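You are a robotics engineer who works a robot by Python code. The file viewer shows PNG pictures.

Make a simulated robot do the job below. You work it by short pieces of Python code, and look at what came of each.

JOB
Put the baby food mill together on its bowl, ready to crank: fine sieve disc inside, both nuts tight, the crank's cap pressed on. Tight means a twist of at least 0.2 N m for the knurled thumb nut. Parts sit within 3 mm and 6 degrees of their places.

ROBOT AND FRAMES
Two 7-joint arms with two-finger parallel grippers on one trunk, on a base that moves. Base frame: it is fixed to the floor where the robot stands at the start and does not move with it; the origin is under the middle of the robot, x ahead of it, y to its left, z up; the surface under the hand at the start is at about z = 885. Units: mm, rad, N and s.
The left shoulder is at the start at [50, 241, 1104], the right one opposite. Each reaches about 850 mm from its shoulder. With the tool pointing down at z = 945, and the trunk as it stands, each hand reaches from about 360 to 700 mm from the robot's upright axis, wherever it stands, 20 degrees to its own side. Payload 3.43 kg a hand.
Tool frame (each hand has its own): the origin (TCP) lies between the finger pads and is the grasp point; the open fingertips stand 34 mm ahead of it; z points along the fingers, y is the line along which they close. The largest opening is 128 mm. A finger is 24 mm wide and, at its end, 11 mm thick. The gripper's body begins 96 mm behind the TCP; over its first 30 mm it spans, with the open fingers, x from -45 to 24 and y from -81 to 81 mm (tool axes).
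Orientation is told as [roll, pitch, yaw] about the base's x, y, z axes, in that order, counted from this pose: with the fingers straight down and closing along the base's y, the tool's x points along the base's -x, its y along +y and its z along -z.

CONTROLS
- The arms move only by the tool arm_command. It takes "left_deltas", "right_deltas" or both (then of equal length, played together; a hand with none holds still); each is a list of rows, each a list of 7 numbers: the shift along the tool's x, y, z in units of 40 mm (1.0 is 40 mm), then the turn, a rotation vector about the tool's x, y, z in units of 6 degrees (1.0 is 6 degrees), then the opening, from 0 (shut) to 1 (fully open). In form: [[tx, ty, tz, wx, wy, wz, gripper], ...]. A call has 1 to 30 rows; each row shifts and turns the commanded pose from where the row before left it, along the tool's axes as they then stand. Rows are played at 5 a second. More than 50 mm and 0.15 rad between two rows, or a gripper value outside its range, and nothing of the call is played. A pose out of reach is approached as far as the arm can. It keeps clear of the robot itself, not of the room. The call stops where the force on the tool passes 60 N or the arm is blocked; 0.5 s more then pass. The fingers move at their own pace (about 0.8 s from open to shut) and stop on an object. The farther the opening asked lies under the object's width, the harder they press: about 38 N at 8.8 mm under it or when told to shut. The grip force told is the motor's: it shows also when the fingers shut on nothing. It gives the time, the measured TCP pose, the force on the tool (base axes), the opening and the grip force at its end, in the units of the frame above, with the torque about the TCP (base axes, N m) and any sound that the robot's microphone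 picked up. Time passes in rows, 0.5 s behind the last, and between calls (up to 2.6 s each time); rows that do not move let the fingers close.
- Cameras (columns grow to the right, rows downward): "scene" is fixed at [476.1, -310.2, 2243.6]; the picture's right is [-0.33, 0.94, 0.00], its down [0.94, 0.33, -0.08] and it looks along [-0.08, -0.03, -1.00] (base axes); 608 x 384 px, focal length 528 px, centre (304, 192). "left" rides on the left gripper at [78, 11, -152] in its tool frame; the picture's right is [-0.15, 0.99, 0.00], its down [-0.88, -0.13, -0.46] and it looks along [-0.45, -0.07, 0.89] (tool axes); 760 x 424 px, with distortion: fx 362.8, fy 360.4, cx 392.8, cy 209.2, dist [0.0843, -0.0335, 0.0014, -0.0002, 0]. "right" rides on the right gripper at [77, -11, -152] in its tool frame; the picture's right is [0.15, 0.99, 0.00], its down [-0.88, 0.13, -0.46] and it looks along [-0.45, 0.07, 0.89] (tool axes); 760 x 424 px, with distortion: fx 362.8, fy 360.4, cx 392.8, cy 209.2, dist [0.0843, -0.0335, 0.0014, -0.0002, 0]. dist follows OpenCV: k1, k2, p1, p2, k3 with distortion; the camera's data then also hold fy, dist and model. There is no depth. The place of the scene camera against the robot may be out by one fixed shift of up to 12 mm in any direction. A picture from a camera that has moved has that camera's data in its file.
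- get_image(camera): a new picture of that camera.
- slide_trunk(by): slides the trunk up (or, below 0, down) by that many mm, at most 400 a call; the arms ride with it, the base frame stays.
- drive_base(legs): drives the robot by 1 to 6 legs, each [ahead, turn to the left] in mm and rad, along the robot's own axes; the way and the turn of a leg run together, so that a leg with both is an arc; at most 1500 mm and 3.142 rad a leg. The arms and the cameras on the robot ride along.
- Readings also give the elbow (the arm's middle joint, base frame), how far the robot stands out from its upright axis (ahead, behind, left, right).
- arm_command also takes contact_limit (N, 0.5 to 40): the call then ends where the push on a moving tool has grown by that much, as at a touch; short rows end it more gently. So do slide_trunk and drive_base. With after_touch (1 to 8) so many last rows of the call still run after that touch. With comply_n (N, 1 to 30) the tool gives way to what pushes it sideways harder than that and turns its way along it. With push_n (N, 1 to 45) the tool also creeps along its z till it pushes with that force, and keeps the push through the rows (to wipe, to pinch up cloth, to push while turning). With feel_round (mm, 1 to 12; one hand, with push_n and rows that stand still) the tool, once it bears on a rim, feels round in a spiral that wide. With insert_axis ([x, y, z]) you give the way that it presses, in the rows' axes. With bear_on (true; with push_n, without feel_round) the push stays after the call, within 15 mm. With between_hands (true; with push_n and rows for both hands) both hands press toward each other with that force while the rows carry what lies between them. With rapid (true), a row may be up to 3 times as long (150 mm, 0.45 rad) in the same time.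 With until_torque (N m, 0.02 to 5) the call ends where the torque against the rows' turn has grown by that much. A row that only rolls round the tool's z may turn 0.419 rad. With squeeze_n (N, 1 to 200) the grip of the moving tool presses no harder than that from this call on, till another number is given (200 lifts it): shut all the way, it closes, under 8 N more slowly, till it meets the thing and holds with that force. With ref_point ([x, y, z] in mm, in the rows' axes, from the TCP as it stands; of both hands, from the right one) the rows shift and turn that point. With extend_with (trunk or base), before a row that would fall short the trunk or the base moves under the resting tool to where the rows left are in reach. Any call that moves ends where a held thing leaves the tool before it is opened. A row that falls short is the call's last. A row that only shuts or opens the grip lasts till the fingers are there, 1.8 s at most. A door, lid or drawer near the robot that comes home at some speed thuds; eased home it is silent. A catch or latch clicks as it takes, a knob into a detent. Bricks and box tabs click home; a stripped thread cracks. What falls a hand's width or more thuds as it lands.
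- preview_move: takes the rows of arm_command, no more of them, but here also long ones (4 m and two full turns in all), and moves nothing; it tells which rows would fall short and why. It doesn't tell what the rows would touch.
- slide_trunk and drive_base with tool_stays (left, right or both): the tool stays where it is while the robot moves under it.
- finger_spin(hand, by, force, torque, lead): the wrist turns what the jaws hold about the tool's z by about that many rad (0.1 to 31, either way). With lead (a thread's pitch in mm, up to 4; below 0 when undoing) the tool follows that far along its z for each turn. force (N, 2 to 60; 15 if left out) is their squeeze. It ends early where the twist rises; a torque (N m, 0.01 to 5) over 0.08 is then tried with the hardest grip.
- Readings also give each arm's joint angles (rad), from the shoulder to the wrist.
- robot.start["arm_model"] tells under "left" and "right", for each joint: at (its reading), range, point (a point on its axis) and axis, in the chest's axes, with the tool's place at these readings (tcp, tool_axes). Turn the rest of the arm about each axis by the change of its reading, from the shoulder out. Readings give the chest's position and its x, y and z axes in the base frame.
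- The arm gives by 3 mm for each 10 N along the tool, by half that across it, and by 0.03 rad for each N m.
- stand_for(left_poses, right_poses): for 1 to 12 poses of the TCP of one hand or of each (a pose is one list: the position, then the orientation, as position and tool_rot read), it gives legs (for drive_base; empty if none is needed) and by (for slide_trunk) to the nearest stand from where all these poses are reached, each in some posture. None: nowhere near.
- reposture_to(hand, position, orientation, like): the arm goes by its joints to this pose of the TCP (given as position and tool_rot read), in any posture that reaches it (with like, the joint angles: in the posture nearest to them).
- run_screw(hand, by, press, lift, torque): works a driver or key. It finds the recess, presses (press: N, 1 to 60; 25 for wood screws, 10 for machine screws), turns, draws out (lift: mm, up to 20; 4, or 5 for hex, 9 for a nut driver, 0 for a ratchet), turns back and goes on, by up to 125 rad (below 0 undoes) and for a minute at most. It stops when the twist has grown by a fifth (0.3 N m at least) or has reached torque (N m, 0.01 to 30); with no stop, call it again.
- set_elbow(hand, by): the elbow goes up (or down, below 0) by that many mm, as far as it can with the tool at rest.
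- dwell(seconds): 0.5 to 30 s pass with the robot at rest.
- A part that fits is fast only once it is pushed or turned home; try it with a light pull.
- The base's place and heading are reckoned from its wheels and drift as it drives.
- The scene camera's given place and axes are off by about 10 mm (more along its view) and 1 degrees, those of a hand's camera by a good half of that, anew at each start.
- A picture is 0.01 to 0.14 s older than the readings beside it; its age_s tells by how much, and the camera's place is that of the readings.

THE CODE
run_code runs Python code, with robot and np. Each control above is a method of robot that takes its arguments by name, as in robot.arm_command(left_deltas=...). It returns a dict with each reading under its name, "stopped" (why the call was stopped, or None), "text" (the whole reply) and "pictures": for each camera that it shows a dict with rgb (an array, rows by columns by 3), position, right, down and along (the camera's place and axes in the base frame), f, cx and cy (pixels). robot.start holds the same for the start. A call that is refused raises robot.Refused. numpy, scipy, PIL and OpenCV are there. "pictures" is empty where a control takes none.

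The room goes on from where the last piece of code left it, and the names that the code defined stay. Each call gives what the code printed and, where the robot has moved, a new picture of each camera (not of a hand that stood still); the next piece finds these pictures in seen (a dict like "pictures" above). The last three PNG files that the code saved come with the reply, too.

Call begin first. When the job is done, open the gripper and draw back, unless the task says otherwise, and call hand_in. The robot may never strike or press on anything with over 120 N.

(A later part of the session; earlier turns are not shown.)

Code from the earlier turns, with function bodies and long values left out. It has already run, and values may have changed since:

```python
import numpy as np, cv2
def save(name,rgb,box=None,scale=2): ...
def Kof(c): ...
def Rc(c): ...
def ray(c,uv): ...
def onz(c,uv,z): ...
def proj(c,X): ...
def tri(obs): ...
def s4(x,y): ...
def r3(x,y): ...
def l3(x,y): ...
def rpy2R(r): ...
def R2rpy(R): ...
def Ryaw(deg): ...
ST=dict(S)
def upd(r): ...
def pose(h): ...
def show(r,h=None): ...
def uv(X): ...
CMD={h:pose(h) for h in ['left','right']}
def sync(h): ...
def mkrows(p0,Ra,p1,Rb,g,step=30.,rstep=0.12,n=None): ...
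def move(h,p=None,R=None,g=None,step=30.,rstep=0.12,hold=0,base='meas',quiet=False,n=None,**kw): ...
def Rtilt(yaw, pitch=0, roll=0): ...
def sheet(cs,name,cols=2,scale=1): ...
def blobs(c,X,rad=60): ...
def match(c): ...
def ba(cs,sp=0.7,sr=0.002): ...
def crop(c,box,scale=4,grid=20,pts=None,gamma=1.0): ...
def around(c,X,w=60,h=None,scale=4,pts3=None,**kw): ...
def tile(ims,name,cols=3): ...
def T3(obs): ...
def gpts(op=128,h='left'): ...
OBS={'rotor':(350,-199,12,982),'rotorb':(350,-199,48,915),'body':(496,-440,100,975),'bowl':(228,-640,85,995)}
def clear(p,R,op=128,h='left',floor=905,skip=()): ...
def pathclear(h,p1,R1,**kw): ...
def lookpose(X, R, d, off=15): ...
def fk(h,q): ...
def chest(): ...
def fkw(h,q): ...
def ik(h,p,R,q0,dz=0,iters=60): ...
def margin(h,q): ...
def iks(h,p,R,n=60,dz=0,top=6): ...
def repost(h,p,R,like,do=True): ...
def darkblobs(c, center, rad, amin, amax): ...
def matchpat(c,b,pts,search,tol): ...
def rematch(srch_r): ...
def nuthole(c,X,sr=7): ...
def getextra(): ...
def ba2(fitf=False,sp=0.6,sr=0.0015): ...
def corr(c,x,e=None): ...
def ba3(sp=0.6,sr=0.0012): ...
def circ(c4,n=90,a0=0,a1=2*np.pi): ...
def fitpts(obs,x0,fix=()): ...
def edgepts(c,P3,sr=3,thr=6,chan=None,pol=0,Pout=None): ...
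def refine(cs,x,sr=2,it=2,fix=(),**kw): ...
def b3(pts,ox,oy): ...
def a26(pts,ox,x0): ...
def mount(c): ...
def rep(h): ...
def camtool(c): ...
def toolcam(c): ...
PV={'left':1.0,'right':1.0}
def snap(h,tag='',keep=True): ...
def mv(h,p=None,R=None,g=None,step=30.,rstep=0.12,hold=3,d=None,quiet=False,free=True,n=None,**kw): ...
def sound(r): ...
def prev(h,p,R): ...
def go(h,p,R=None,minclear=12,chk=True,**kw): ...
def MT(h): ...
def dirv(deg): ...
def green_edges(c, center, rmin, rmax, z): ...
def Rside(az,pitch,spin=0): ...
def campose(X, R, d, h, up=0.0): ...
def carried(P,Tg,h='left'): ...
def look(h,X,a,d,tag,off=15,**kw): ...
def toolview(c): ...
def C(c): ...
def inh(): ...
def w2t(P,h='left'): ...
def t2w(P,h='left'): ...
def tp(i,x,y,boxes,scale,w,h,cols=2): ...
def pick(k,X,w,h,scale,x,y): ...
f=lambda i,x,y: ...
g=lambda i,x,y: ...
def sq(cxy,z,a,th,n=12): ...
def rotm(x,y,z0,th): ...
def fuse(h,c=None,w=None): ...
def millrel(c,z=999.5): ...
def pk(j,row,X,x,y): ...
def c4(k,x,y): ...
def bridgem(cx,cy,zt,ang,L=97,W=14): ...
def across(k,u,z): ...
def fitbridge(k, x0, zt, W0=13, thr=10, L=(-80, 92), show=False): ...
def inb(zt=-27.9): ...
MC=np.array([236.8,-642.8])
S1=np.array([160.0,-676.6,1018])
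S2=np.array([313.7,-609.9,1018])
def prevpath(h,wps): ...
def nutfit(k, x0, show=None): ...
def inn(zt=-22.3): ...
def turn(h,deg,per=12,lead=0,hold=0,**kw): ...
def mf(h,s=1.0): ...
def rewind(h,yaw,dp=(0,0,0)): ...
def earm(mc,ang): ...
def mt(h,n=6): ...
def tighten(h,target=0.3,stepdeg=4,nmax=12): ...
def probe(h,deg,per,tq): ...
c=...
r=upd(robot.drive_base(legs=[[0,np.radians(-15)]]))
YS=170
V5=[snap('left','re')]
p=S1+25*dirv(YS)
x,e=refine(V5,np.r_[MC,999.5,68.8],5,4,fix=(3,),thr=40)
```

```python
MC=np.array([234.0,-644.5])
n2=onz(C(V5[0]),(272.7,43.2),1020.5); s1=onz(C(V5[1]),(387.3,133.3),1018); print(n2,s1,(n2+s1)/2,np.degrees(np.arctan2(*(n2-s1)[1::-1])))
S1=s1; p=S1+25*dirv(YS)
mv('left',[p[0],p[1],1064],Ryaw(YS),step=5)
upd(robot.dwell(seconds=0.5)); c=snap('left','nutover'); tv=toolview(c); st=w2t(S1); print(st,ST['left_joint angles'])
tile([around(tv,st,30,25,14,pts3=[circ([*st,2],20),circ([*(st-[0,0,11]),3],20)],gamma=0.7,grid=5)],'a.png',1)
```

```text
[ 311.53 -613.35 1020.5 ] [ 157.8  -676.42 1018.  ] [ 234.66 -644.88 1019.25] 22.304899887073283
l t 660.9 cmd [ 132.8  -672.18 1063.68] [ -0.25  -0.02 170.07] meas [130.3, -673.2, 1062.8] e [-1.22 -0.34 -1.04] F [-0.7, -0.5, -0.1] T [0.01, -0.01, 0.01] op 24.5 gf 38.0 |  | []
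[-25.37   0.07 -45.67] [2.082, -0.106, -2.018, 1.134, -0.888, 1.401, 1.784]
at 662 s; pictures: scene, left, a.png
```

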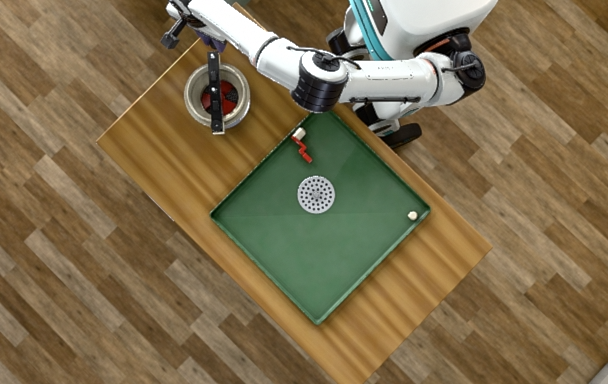

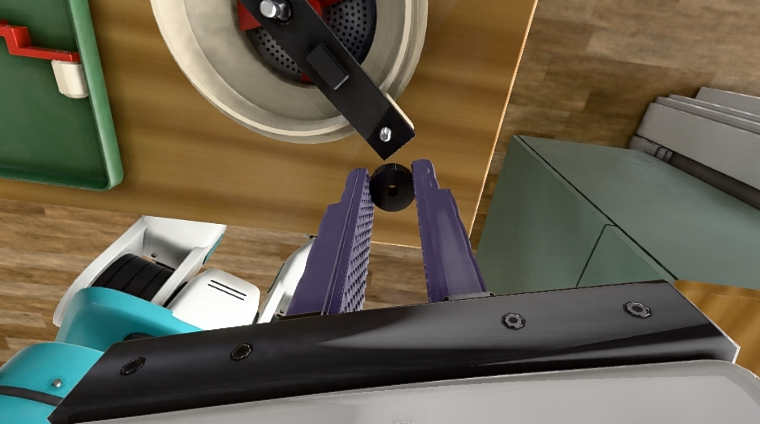

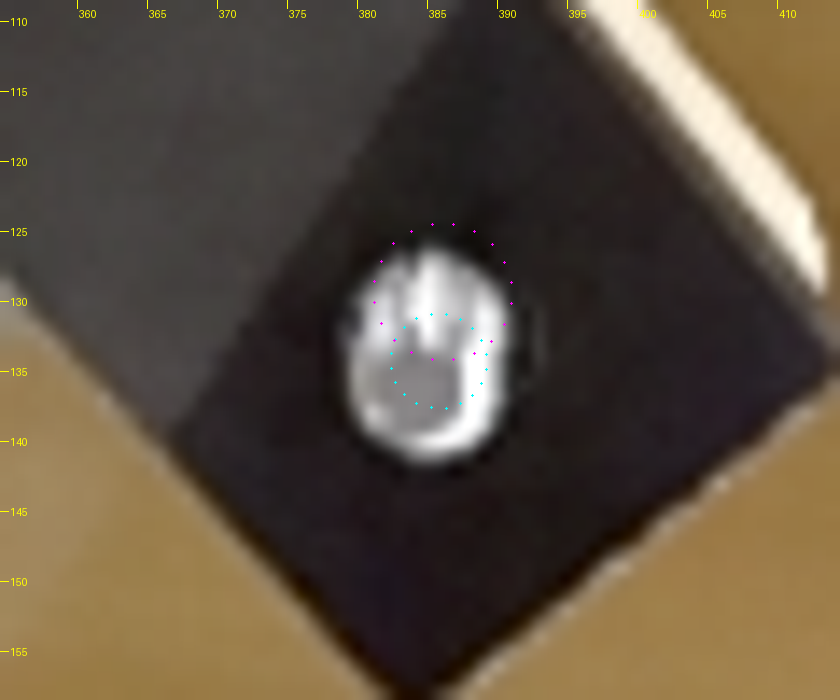

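```python
st=onz(tv,(384.6,136.3),st[2]); print(st)
p=t2w([st[0]-0.5,st[1]+0.15,0])
mv('left',[p[0],p[1],1060],Ryaw(YS),step=6,free=False)
r=mv('left',[p[0],p[1],1040],step=0.8,contact_limit=3,free=False)
print(mt('left',3)); c=snap('left','nutdown'); cr=snap('right','nutdown'); print(camtool(c)[0])
tile([around(toolview(c),[0,0,-28],40,35,7,gamma=0.55),around(cr,S1,40,35,7,gamma=0.7)],'a.png',2)
```

```text
[-24.31  -0.83 -45.67]
l t 664.1 cmd [ 157.35 -675.79 1060.  ] [  0.   0. 170.] meas [158.3, -675.6, 1059.9] e None F [-0.7, 0.5, 0.0] T [0.01, 0.02, 0.0] op 24.5 gf 38.1 |  | []
l t 667.5 cmd [ 157.35 -675.79 1051.6 ] [  0.   0. 170.] meas [157.9, -678.0, 1051.6] e None F [0.2, 0.2, 0.7] T [0.03, -0.01, -0.01] op 24.5 gf 37.9 | stopped in row 14 (left hand): the force on the tool changed by as much as was asked; the  | []
(array([-0.01,  0.01,  0.01]), array([-0.37,  0.27,  0.13]), array([-0.03,  0.03, -0.07]))
[ 158.03 -676.33 1051.43]
at 669 s; pictures: scene, left, a.png
```

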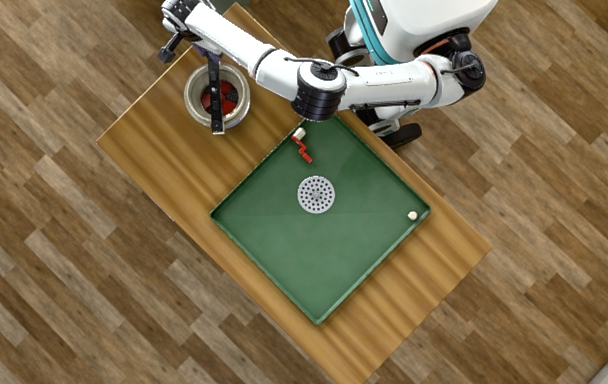

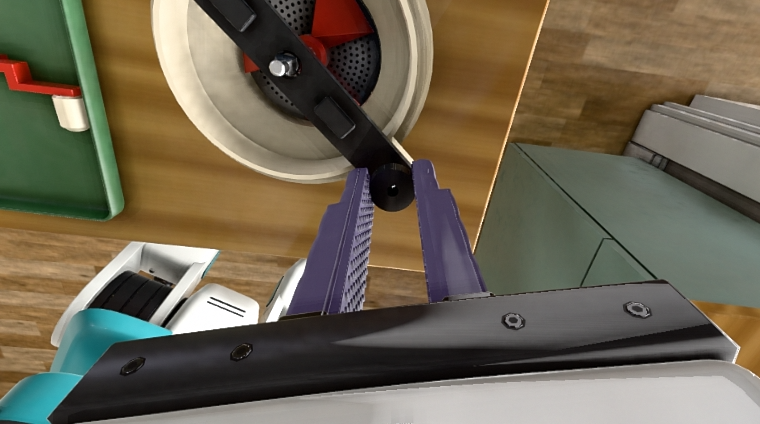

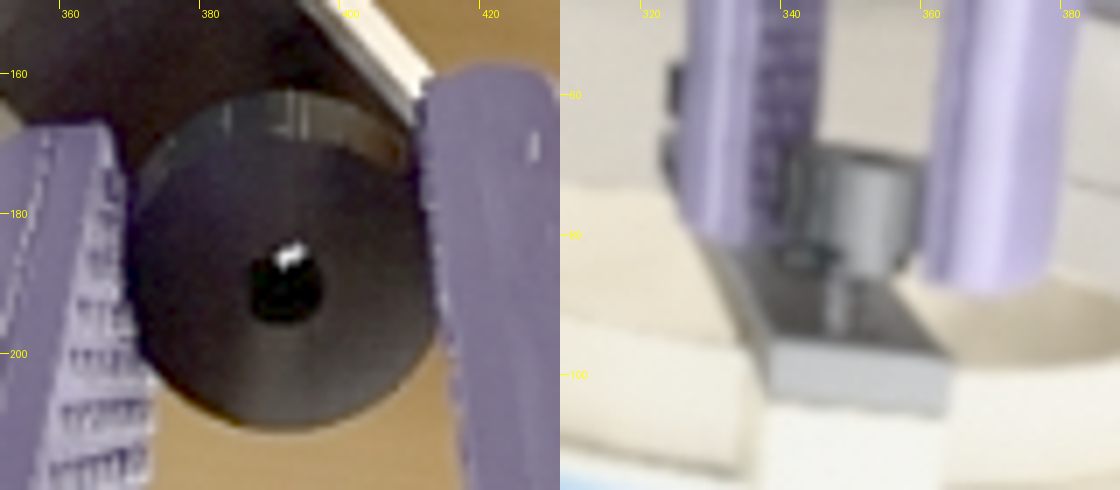

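```python
r=upd(robot.arm_command(left_deltas=[[0,0,0,0,0,0,0]]*10,push_n=3))
print(r['left_position'],r.get('left_mean force'),r['left_torque'],r['stopped'],r['text'].split('chest axes')[1][60:])
r=turn('left',40,per=5,push_n=3,until_torque=0.12,hold=3); print(r.get('left_mean force'))
c=snap('left','nutdown'); cr=snap('right','nutdown'); print(camtool(c)[0])
tile([around(toolview(c),[0,0,-28],40,35,7,gamma=0.55),around(cr,S1,40,35,7,gamma=0.7)],'a.png',2)
```

```text
[156.8, -675.5, 1047.5] [-0.3, 0.16, 1.55] [-0.03, 0.01, -0.02] None 2, 0.0003, 1.0]]
l t 673.5 p [156.8, -675.5, 1047.3] rpy [  0.4   -0.11 130.18] F [0.5, 0.2, 2.5] T [0.02, 0.01, 0.05] op 24.6 | None []
[0.03, -0.21, 2.57]
[ 157.62 -676.6  1045.65]
at 674 s; pictures: scene, right, left, a.png
```

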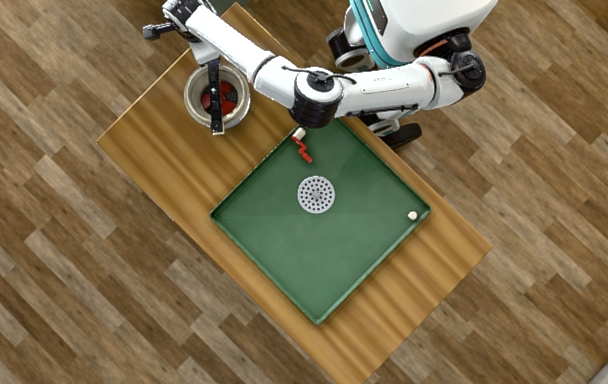

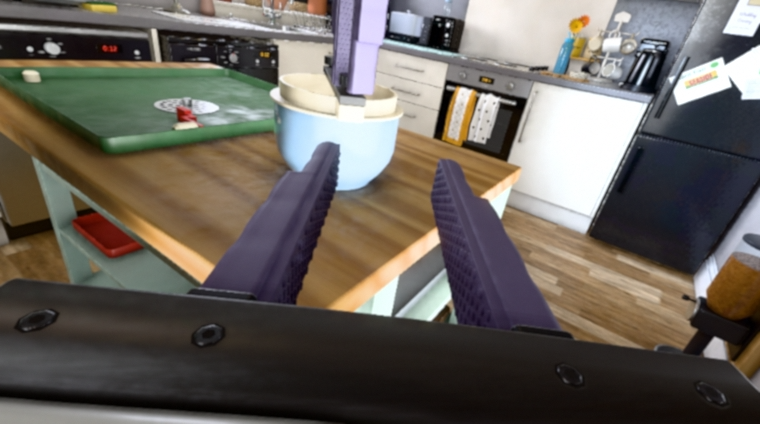

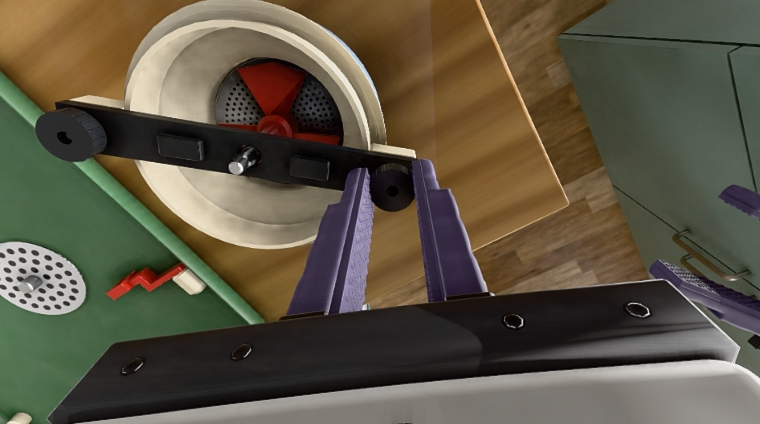

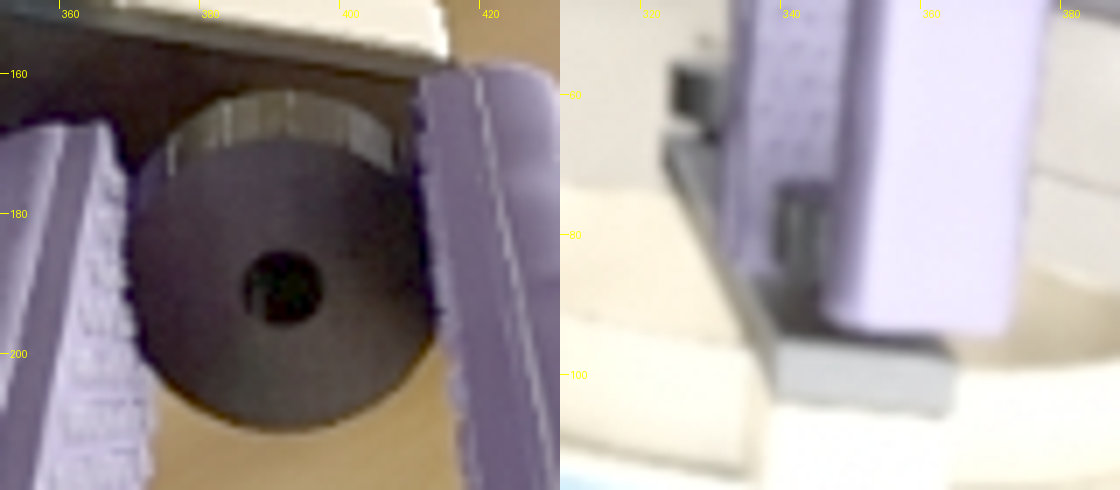

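```python
tot=40
for i in range(2):
    r=turn('left',85,per=10,push_n=3,until_torque=0.12,hold=3); print(r.get('left_mean force')); tot+=85
    if r['stopped']: break
for i in range(7):
    if r['stopped']: break
    c,x=rewind('left',YS,dp=(0,0,0.8 if i==1 else 0))
    mv('left',g=0,hold=6,free=False,quiet=True)
    r=turn('left',210,per=10,lead=1,until_torque=0.1,hold=3); F=mf('left'); print('  F',F,'T',ST['left_torque'])
    tot+=YS-np.degrees(r['left_tool_rot'][2]); print('  total',tot)
cr=snap('right','nutturn'); c=snap('left','nutturn')
tile([around(k,S1,40,35,7,gamma=0.7) for k in (cr,c)],'a.png',2)
```

```text
l t 676.1 p [156.8, -675.4, 1047.1] rpy [ 0.11  0.11 44.86] F [0.0, -0.2, 3.1] T [0.06, 0.0, 0.03] op 24.6 | None []
[0.05, -0.62, 2.78]
l t 678.8 p [156.8, -675.7, 1045.6] rpy [  0.06   0.06 -40.05] F [-0.6, 0.2, 3.7] T [0.06, 0.03, -0.02] op 24.6 | None []
[-0.19, -0.53, 3.11]
  nut seen at [  0.49  -0.79 -22.3 ] tcp [ 158.19 -676.07 1045.56]
l t 690.5 p [158.0, -676.0, 1045.6] rpy [ -0.17   0.17 -39.53] F [-0.6, 0.0, -0.6] T [0.01, 0.02, -0.02] op 24.6 | None []
  F [ 0.    0.06 -0.05] T [-0.05, 0.01, -0.03]
  total 419.5340878640268
  nut seen at [  1.28   0.12 -22.3 ] tcp [ 158.92 -676.3  1046.91]
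l t 703.5 p [157.6, -676.5, 1045.6] rpy [  0.06   0.   -40.39] F [0.5, 0.2, 1.2] T [-0.02, 0.01, 0.0] op 23.4 | None []
  F [0.27 0.45 0.25] T [-0.03, 0.01, -0.02]
  total 629.9276124207498
  nut seen at [ -1.19   0.26 -22.3 ] tcp [ 157.34 -675.7  1046.77]
l t 717.0 p [156.2, -677.9, 1045.8] rpy [  0.06  -0.23 -39.65] F [0.9, 0.3, -0.9] T [-0.03, 0.04, 0.03] op 24.3 | None []
  F [-0.18  0.06  0.41] T [0.03, 0.0, -0.02]
  total 839.5762918438028
  nut seen at [  1.17  -0.01 -22.3 ] tcp [ 158.05 -675.88 1046.18]
l t 730.0 p [156.2, -677.3, 1046.1] rpy [ -0.06   0.   -40.11] F [-0.4, 0.2, 0.6] T [-0.01, -0.01, -0.02] op 24.3 | None []
  F [-0.14 -0.05  0.22] T [0.01, 0.0, -0.03]
  total 1049.6833375029605
  nut seen at [ -0.46   0.98 -22.3 ] tcp [ 158.07 -675.44 1046.57]
l t 743.0 p [157.2, -676.4, 1045.8] rpy [  0.23   0.   -40.05] F [0.3, -0.5, 0.5] T [-0.03, -0.02, -0.03] op 23.2 | None []
  F [-0.31 -0.13  0.13] T [0.0, 0.01, 0.0]
  total 1259.733087382605
  nut seen at [  1.42   0.01 -22.3 ] tcp [ 159.84 -676.93 1047.39]
l t 756.4 p [156.4, -675.8, 1047.1] rpy [0.11 0.29 4.64] F [1.2, 0.4, 1.0] T [0.03, -0.04, -0.05] op 24.7 | stopped in row 17 (left hand): the torque grew by the amount asked; the commanded pose is now the measured one []
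  F [ 0.24 -0.9   0.09] T [-0.02, -0.02, -0.01]
  total 1425.0921292420453
at 757 s; pictures: scene, right, left, a.png
```

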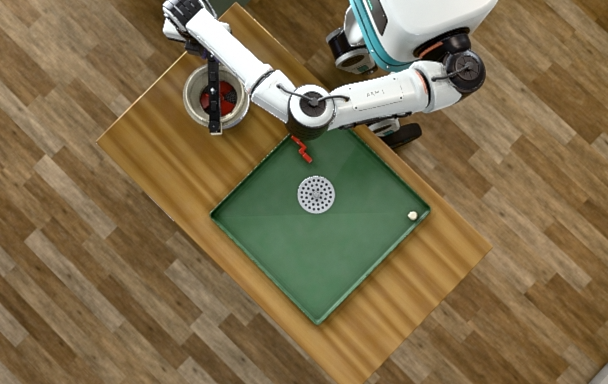

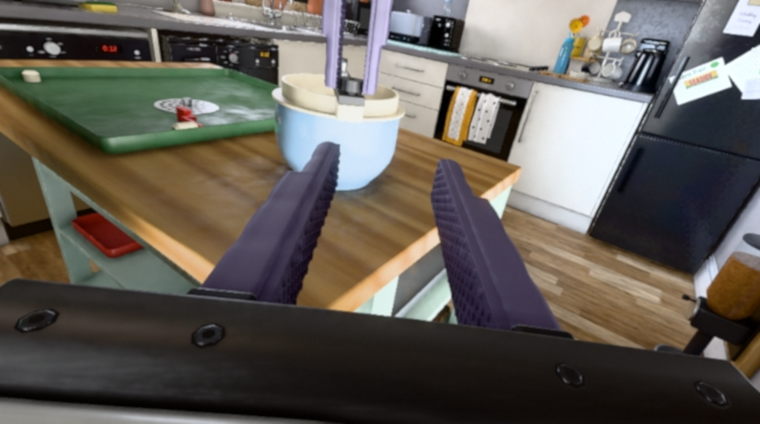

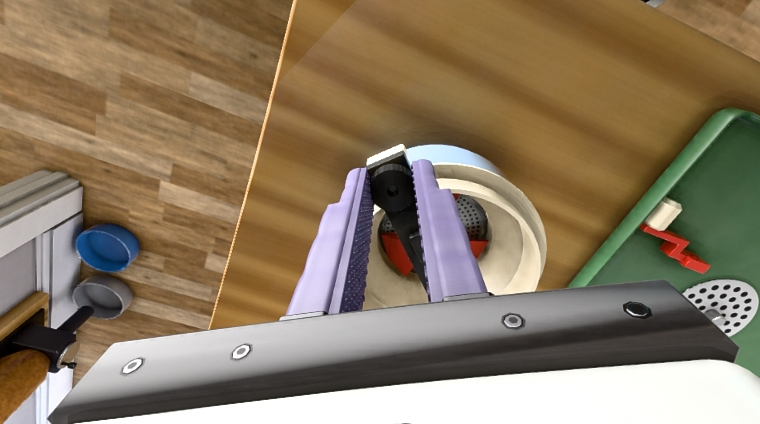

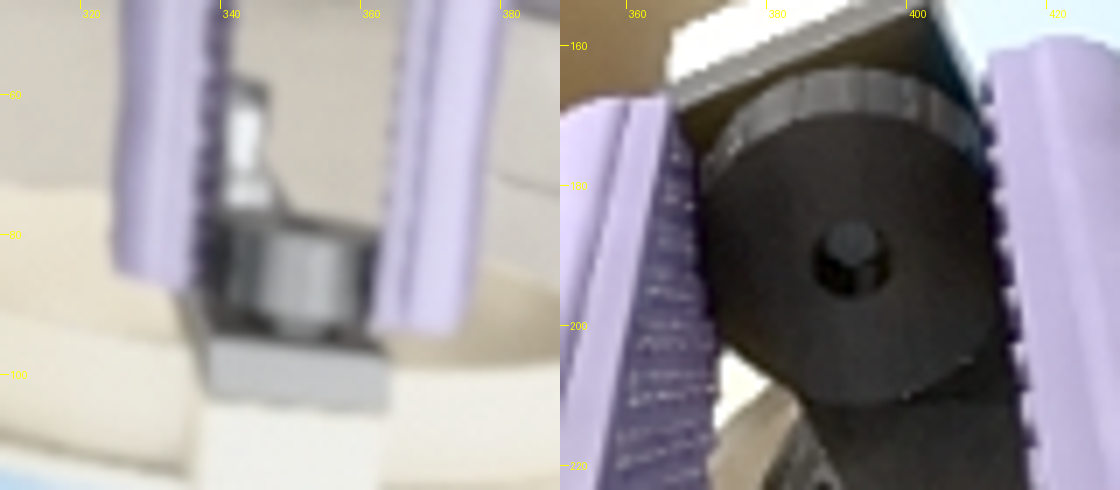

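```python
c,x=rewind('left',130)
upd(robot.dwell(seconds=0.5)); c=snap('left','re')
xr,e=refine([c],np.r_[MC+[1,-4],999.5,68.8],6,4,fix=(3,),thr=40); print(xr,e)
xb=fitbridge(c,[*xr[:2],19.5],1007,L=(-55,55),thr=25); print(xb)
tile([around(c,[*MC,1000],220,130,3,pts3=[circ(xr,120)]+bridgem(xb[0][0],xb[0][1],1007,xb[0][2],W=13))],'a.png',1)
```

```text
nut seen at [ -0.5   -1.01 -22.3 ] tcp [ 156.38 -676.57 1046.43]
[ 235.07 -648.44 1002.29   68.8 ] 0.4791942908944975
(array([ 233.22, -649.04,   20.24,   14.12]), np.float64(0.05087762839561982))
at 762 s; pictures: scene, right, left, a.png
```

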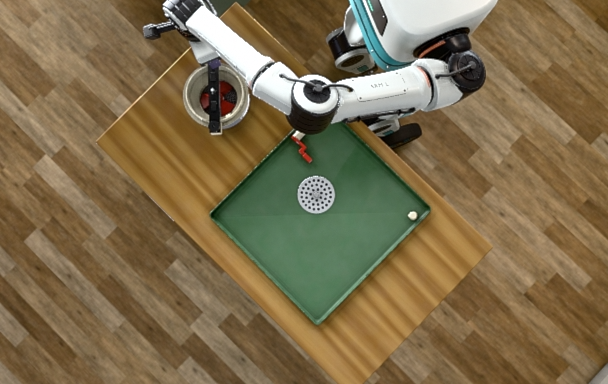

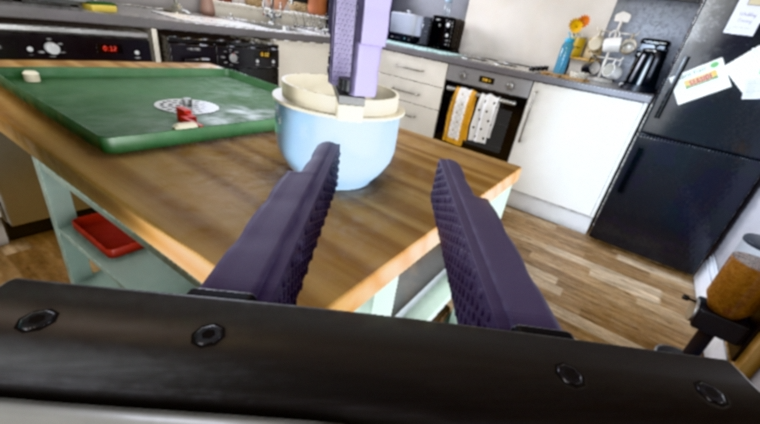

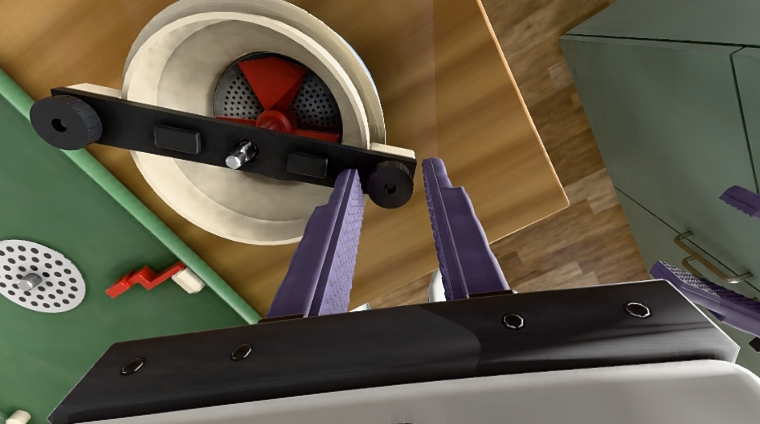

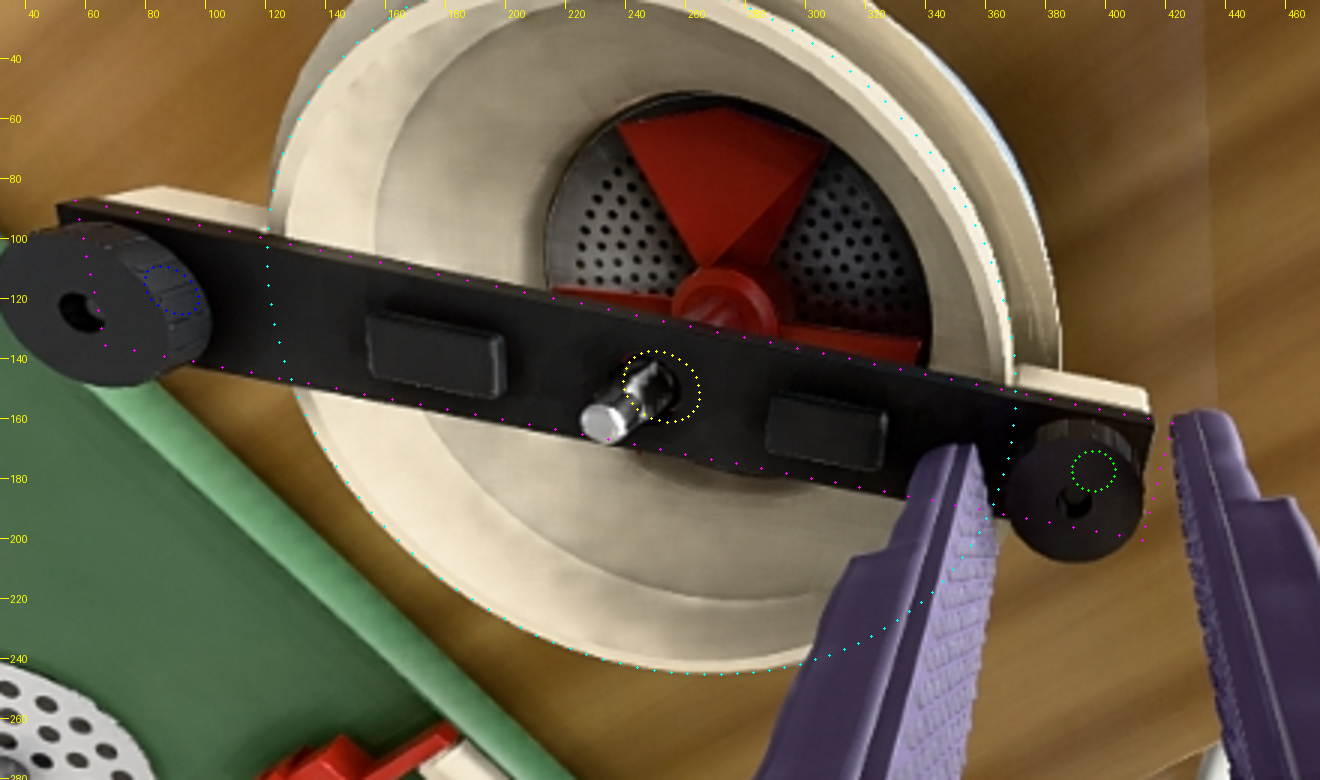

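```python
S1=np.array([157.3,-676.4,1018]); BA=20.2
Rh=Rside(BA,-90,180)
p=np.r_[S1[:2],983]+85*dirv(180+BA)
go('right',p,Rh,g=44/128,chk=False,step=12)
go('right',np.r_[S1[:2],983]+62*dirv(180+BA),Rh,chk=False,step=6)
upd(robot.dwell(seconds=0.5)); cr=snap('right','ear')
MCn=S1[:2]+84*dirv(BA)[:2]
print(prev('right',np.r_[S1[:2],983]+35*dirv(180+BA),Rh))
tile([around(cr,S1-[0,0,20],80,70,6,pts3=[earm(MCn,180+BA),[S1,[*MCn,1026.3]]])],'a.png',1)
```

```text
r t 765.2 cmd [  76.75 -705.16  982.63] [-178.73   89.93   21.47] meas [75.9, -703.9, 982.0] e [-1.6   1.2  -0.76] F [0.0, 0.0, 0.2] T [-0.01, -0.02, 0.03] op 44.3 gf 0.1 |  | []
r t 767.7 cmd [  99.44 -697.99  982.56] [160.11  89.95   0.23] meas [100.1, -698.5, 982.1] e [ 0.96 -0.52 -1.28] F [0.6, 0.5, -0.4] T [-0.03, -0.01, -0.04] op 44.3 gf 0.0 |  | []
every row is in reach
at 768 s; pictures: scene, right, a.png
```

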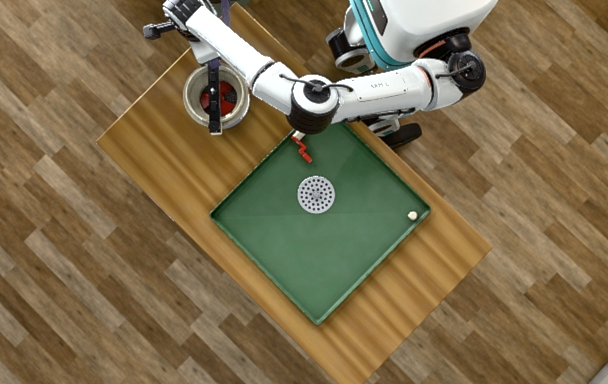

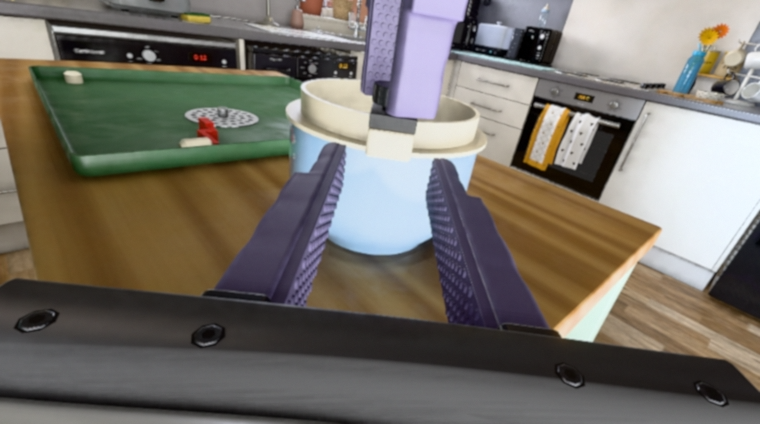

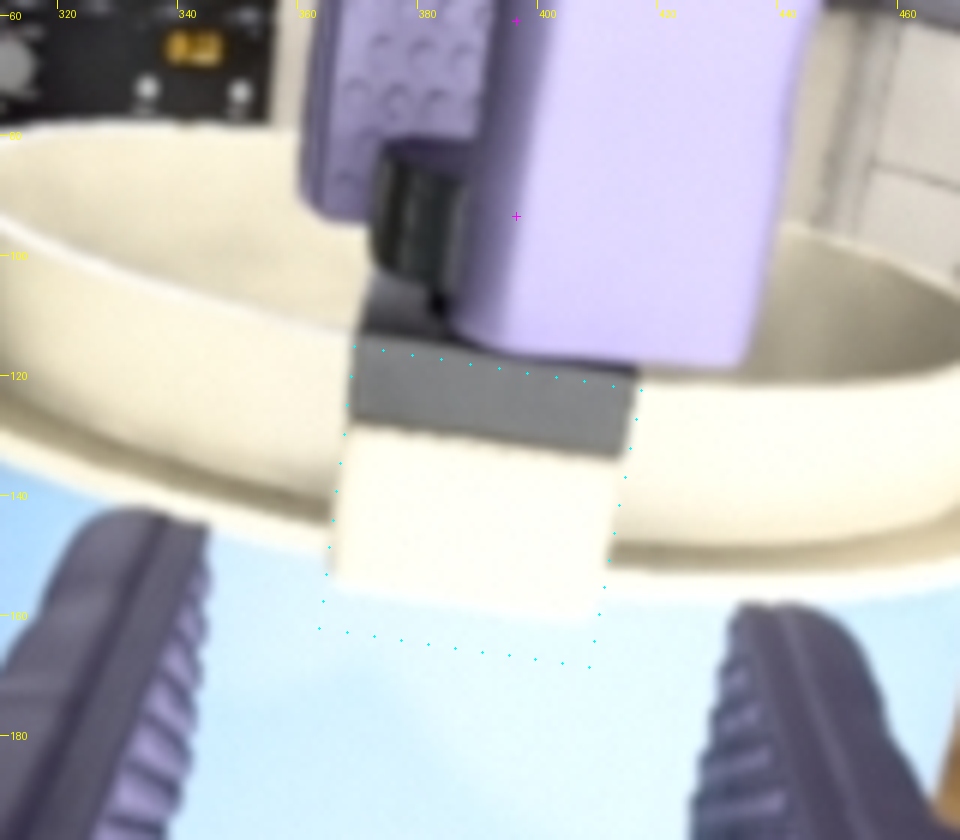

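```python
r=mv('right',np.r_[S1[:2],986]+35*dirv(180+BA),Rh,step=2,contact_limit=3,free=False)
mv('right',g=0,hold=8,free=False)
mv('left',g=0,hold=7,free=False)
print(mt('left',3)); print(prevpath('left',[(CMD['left'][0],Ryaw(y)) for y in (60,-20)]))
for i in range(13):
    r=probe('left',10,2,0.36)
    if r['stopped'] or r['left_torque'][2]>0.31: break
print(r['text'].split('chest axes')[1])
```

```text
r t 771.8 cmd [ 124.45 -688.49  986.  ] [159.8  90.    0. ] meas [122.9, -688.7, 983.7] e None F [-0.2, 0.9, 0.3] T [0.01, 0.02, 0.03] op 44.3 gf 0.1 |  | []
r t 774.2 cmd [ 124.45 -688.49  986.  ] [159.8  90.    0. ] meas [122.9, -688.8, 983.7] e None F [-0.8, 0.0, 0.2] T [0.0, 0.0, 0.0] op 25.0 gf 37.9 |  | []
l t 776.4 cmd [ 157.35 -675.79 1047.1 ] [  0.   0. 130.] meas [156.0, -674.9, 1046.2] e None F [1.2, 1.6, 0.6] T [0.05, -0.01, -0.05] op 24.7 gf 38.0 |  | []
(array([ 0.03, -0.07,  0.01]), array([2.27, 1.63, 0.33]), array([-0.87, -0.97,  0.2 ]))
(7, 'every row is in reach')
turned 10.1 T [-0.05, 0.04, 0.12] F [1.8, 4.5, 0.3] op 24.7 | None
turned 9.7 T [0.02, 0.03, 0.17] F [3.1, 1.7, -0.3] op 24.7 | None
turned 10.0 T [0.02, 0.05, 0.13] F [2.0, 2.0, -0.5] op 24.7 | None
turned 10.1 T [0.05, 0.04, 0.19] F [2.2, 4.5, -0.2] op 24.7 | None
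turned 10.0 T [-0.01, 0.01, 0.14] F [1.5, 2.7, -0.1] op 24.7 | None
turned 9.9 T [0.06, -0.14, 0.16] F [3.0, 2.2, 0.0] op 24.7 | None
turned 10.0 T [0.04, -0.21, 0.25] F [3.4, 1.9, -0.2] op 24.7 | None
turned 10.0 T [0.02, -0.12, 0.23] F [2.8, 0.8, -0.1] op 24.7 | None
turned 10.3 T [0.03, -0.01, 0.05] F [1.9, -1.2, 0.4] op 23.7 | None
turned 9.5 T [0.0, 0.11, 0.2] F [0.6, 0.1, 1.0] op 22.9 | None
turned 10.3 T [-0.11, 0.07, 0.11] F [2.3, -1.6, -2.0] op 22.9 | None
turned 10.0 T [-0.02, -0.04, 0.24] F [2.2, -1.6, -1.8] op 22.9 | None
turned 10.1 T [-0.04, 0.06, 0.29] F [1.0, -0.4, -3.1] op 22.9 | None
: [[0.6218, -0.7831, -0.0001], [0.7831, 0.6218, 0.0], [0.0001, -0.0001, 1.0]]
at 796 s; pictures: scene, right, left
```

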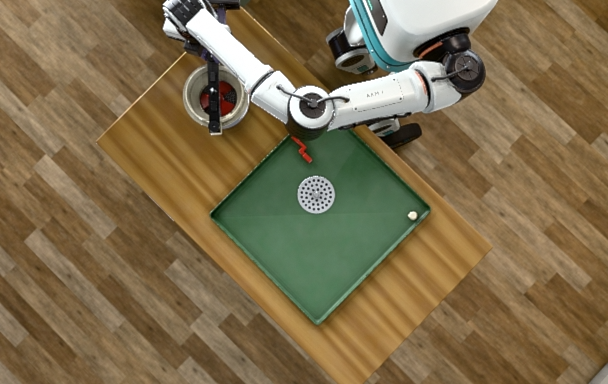

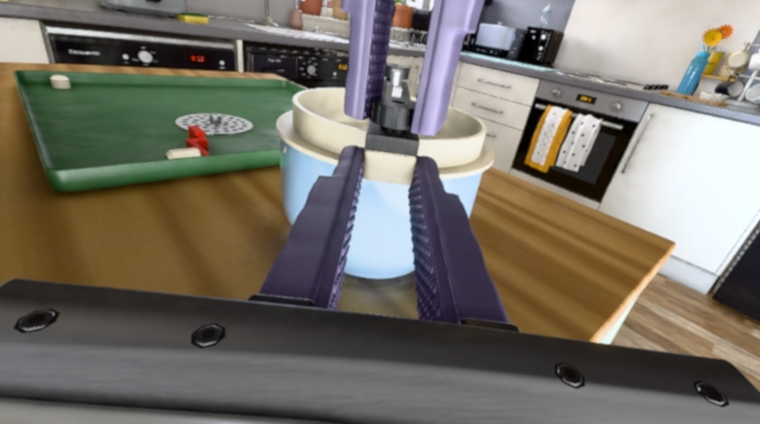

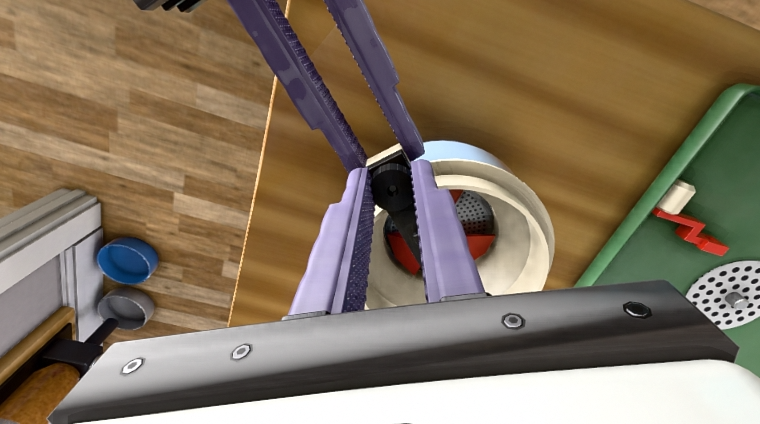

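```python
mv('left',d=[0,0,-0.6],free=False)
ca=snap('left','n1')
for i in range(5):
    r=probe('left',6,2,0.40)
    if r['stopped'] or r['left_torque'][2]>0.335: break
cb_=snap('left','n2'); print(r['text'].split('chest axes')[1])
tile([around(toolview(k),[0,0,-28],36,32,10,gamma=0.45) for k in (ca,cb_)],'a.png',2)
```

```text
l t 797.3 cmd [ 157.35 -675.79 1046.5 ] [-0.17 -0.06  0.69] meas [156.8, -675.9, 1045.2] e None F [1.4, 0.2, 1.3] T [0.02, -0.01, 0.1] op 22.9 gf 38.2 |  | []
turned 5.4 T [-0.01, 0.04, 0.24] F [0.6, 1.1, 0.3] op 22.9 | None
turned 6.0 T [-0.04, -0.04, 0.3] F [2.7, -0.1, 0.2] op 22.9 | None
turned 6.2 T [-0.02, 0.01, 0.33] F [1.3, 1.4, 0.4] op 22.9 | None
turned 5.9 T [-0.02, 0.02, 0.38] F [2.2, 1.6, 0.1] op 22.9 | None
: [[0.6219, -0.7831, 0.0], [0.7831, 0.6219, 0.0], [0.0, 0.0, 1.0]]
at 801 s; pictures: scene, right, left, a.png
```

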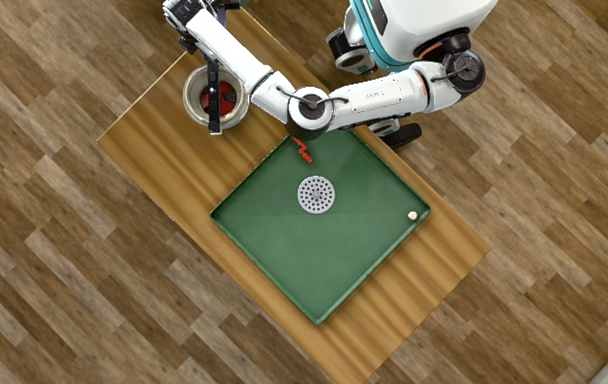

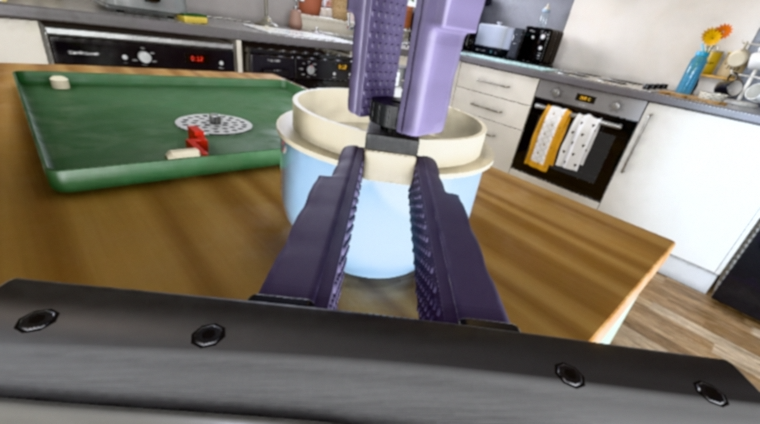

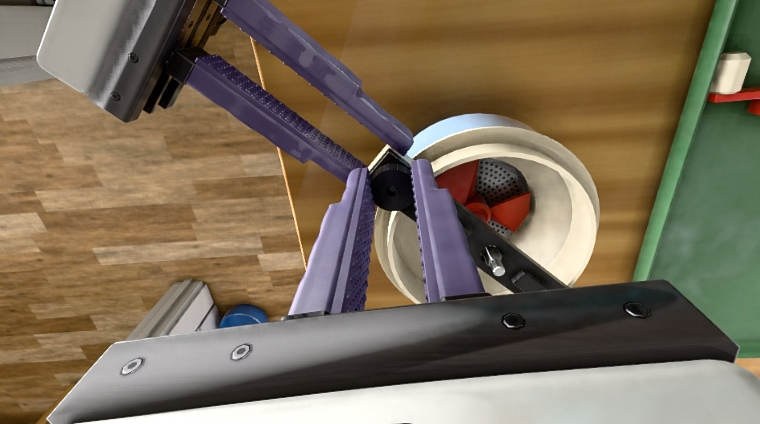

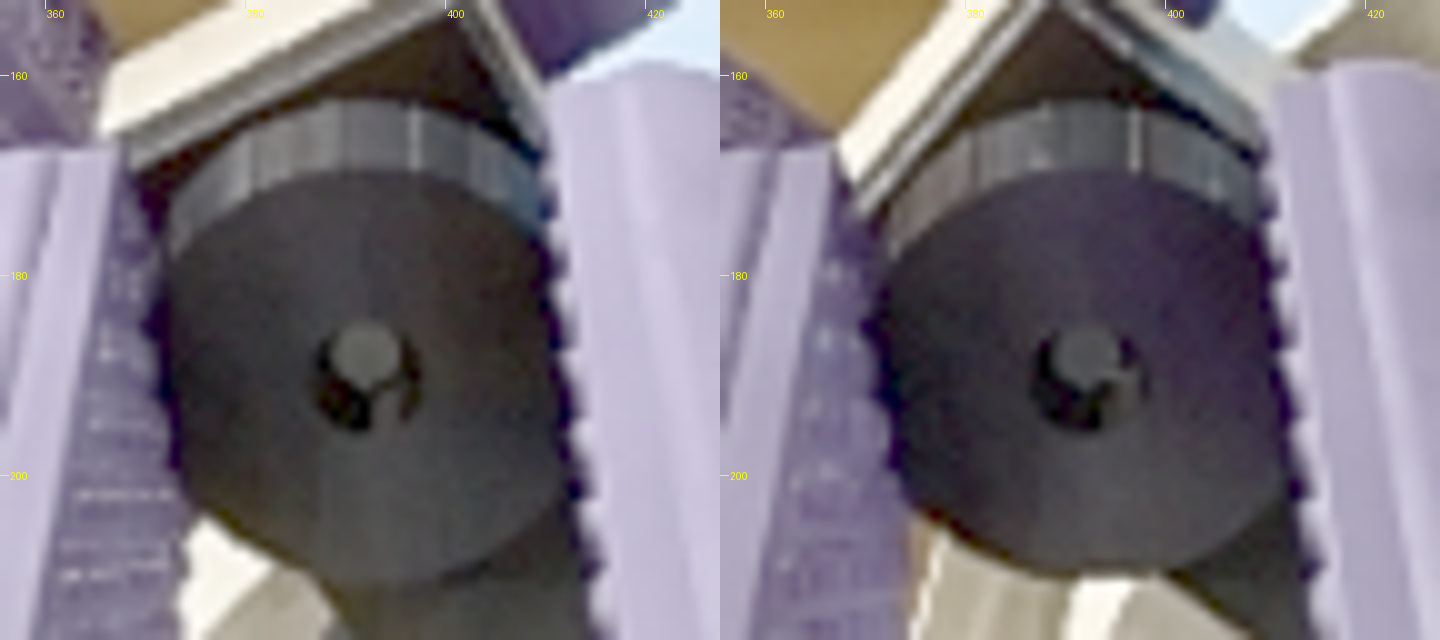

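```python
mv('left',g=40/128,hold=5,free=False)
sync('left'); PV['left']=1
mv('left',[*CMD['left'][0][:2],1090],step=8)
mv('right',g=50/128,hold=6,free=False)
mv('right',CMD['right'][0]+70*dirv(180+BA),step=8)
mv('right',CMD['right'][0]+20*dirv(180+BA)+[0,0,15],g=1.0,step=8,hold=5)
mv('left',g=1.0,hold=5)
MC=MCn.copy(); OBS['body']=(*MC,100,1021); OBS['shaft']=(*MC,8,1028); OBS['bowl']=(*MC,78,982)
V6=[]
for a,d,off in [((-20,-5,0),90,12),((25,0,0),90,12),((-50,-30,0),90,10),((110,0,0),90,12)]:
    c=look('left',[*MC,1005],a,d,'m6',off)
    if c: V6.append(c)
V6.append(snap('right','m6'))
tile([around(k,[*MC,1000],150,115,2.0,gamma=0.8) for k in V6],'a.png',3)
tile([around(k,[*MC,1015],22,22,9,gamma=0.7,grid=5) for k in V6],'b.png',3)
```

```text
l t 803.3 cmd [ 157.35 -675.79 1046.5 ] [ -0.11  -0.11 -23.2 ] meas [155.0, -675.9, 1047.0] e None F [-0.6, -0.5, 1.0] T [-0.03, 0.01, -0.02] op 40.2 gf 0.2 |  | []
l t 805.2 cmd [ 156.07 -675.86 1090.12] [ -0.09  -0.11 -23.65] meas [156.1, -675.8, 1090.2] e [1.5  0.05 0.16] F [0.5, 0.0, 0.7] T [-0.01, 0.01, -0.03] op 40.2 gf 0.0 |  | []
r t 807.2 cmd [ 124.45 -688.49  986.  ] [159.8  90.    0. ] meas [124.1, -689.1, 984.3] e None F [-0.6, -0.4, 0.8] T [0.02, -0.01, 0.01] op 50.1 gf 0.0 |  | []
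r t 809.7 cmd [  58.62 -712.87  985.81] [119.04  89.98 -40.66] meas [58.0, -712.7, 984.4] e [-0.4  -0.65 -0.58] F [-0.5, 0.5, 0.4] T [-0.02, 0.02, -0.02] op 50.1 gf 0.1 |  | []
r t 811.6 cmd [  39.83 -719.91 1000.74] [151.1   89.97  -8.59] meas [40.7, -720.5, 999.3] e [-0.07 -0.5  -0.26] F [0.2, -0.2, 0.1] T [0.01, 0.04, 0.01] op 127.8 gf 0.1 |  | []
l t 813.8 cmd [ 156.17 -675.84 1090.15] [ -0.08  -0.11 -23.66] meas [155.9, -675.7, 1090.3] e [0.23 0.05 0.08] F [0.4, 0.7, -0.4] T [-0.02, 0.01, 0.02] op 127.9 gf 0.1 |  | []
at 830 s; pictures: scene, right, left, a.png, b.png
```

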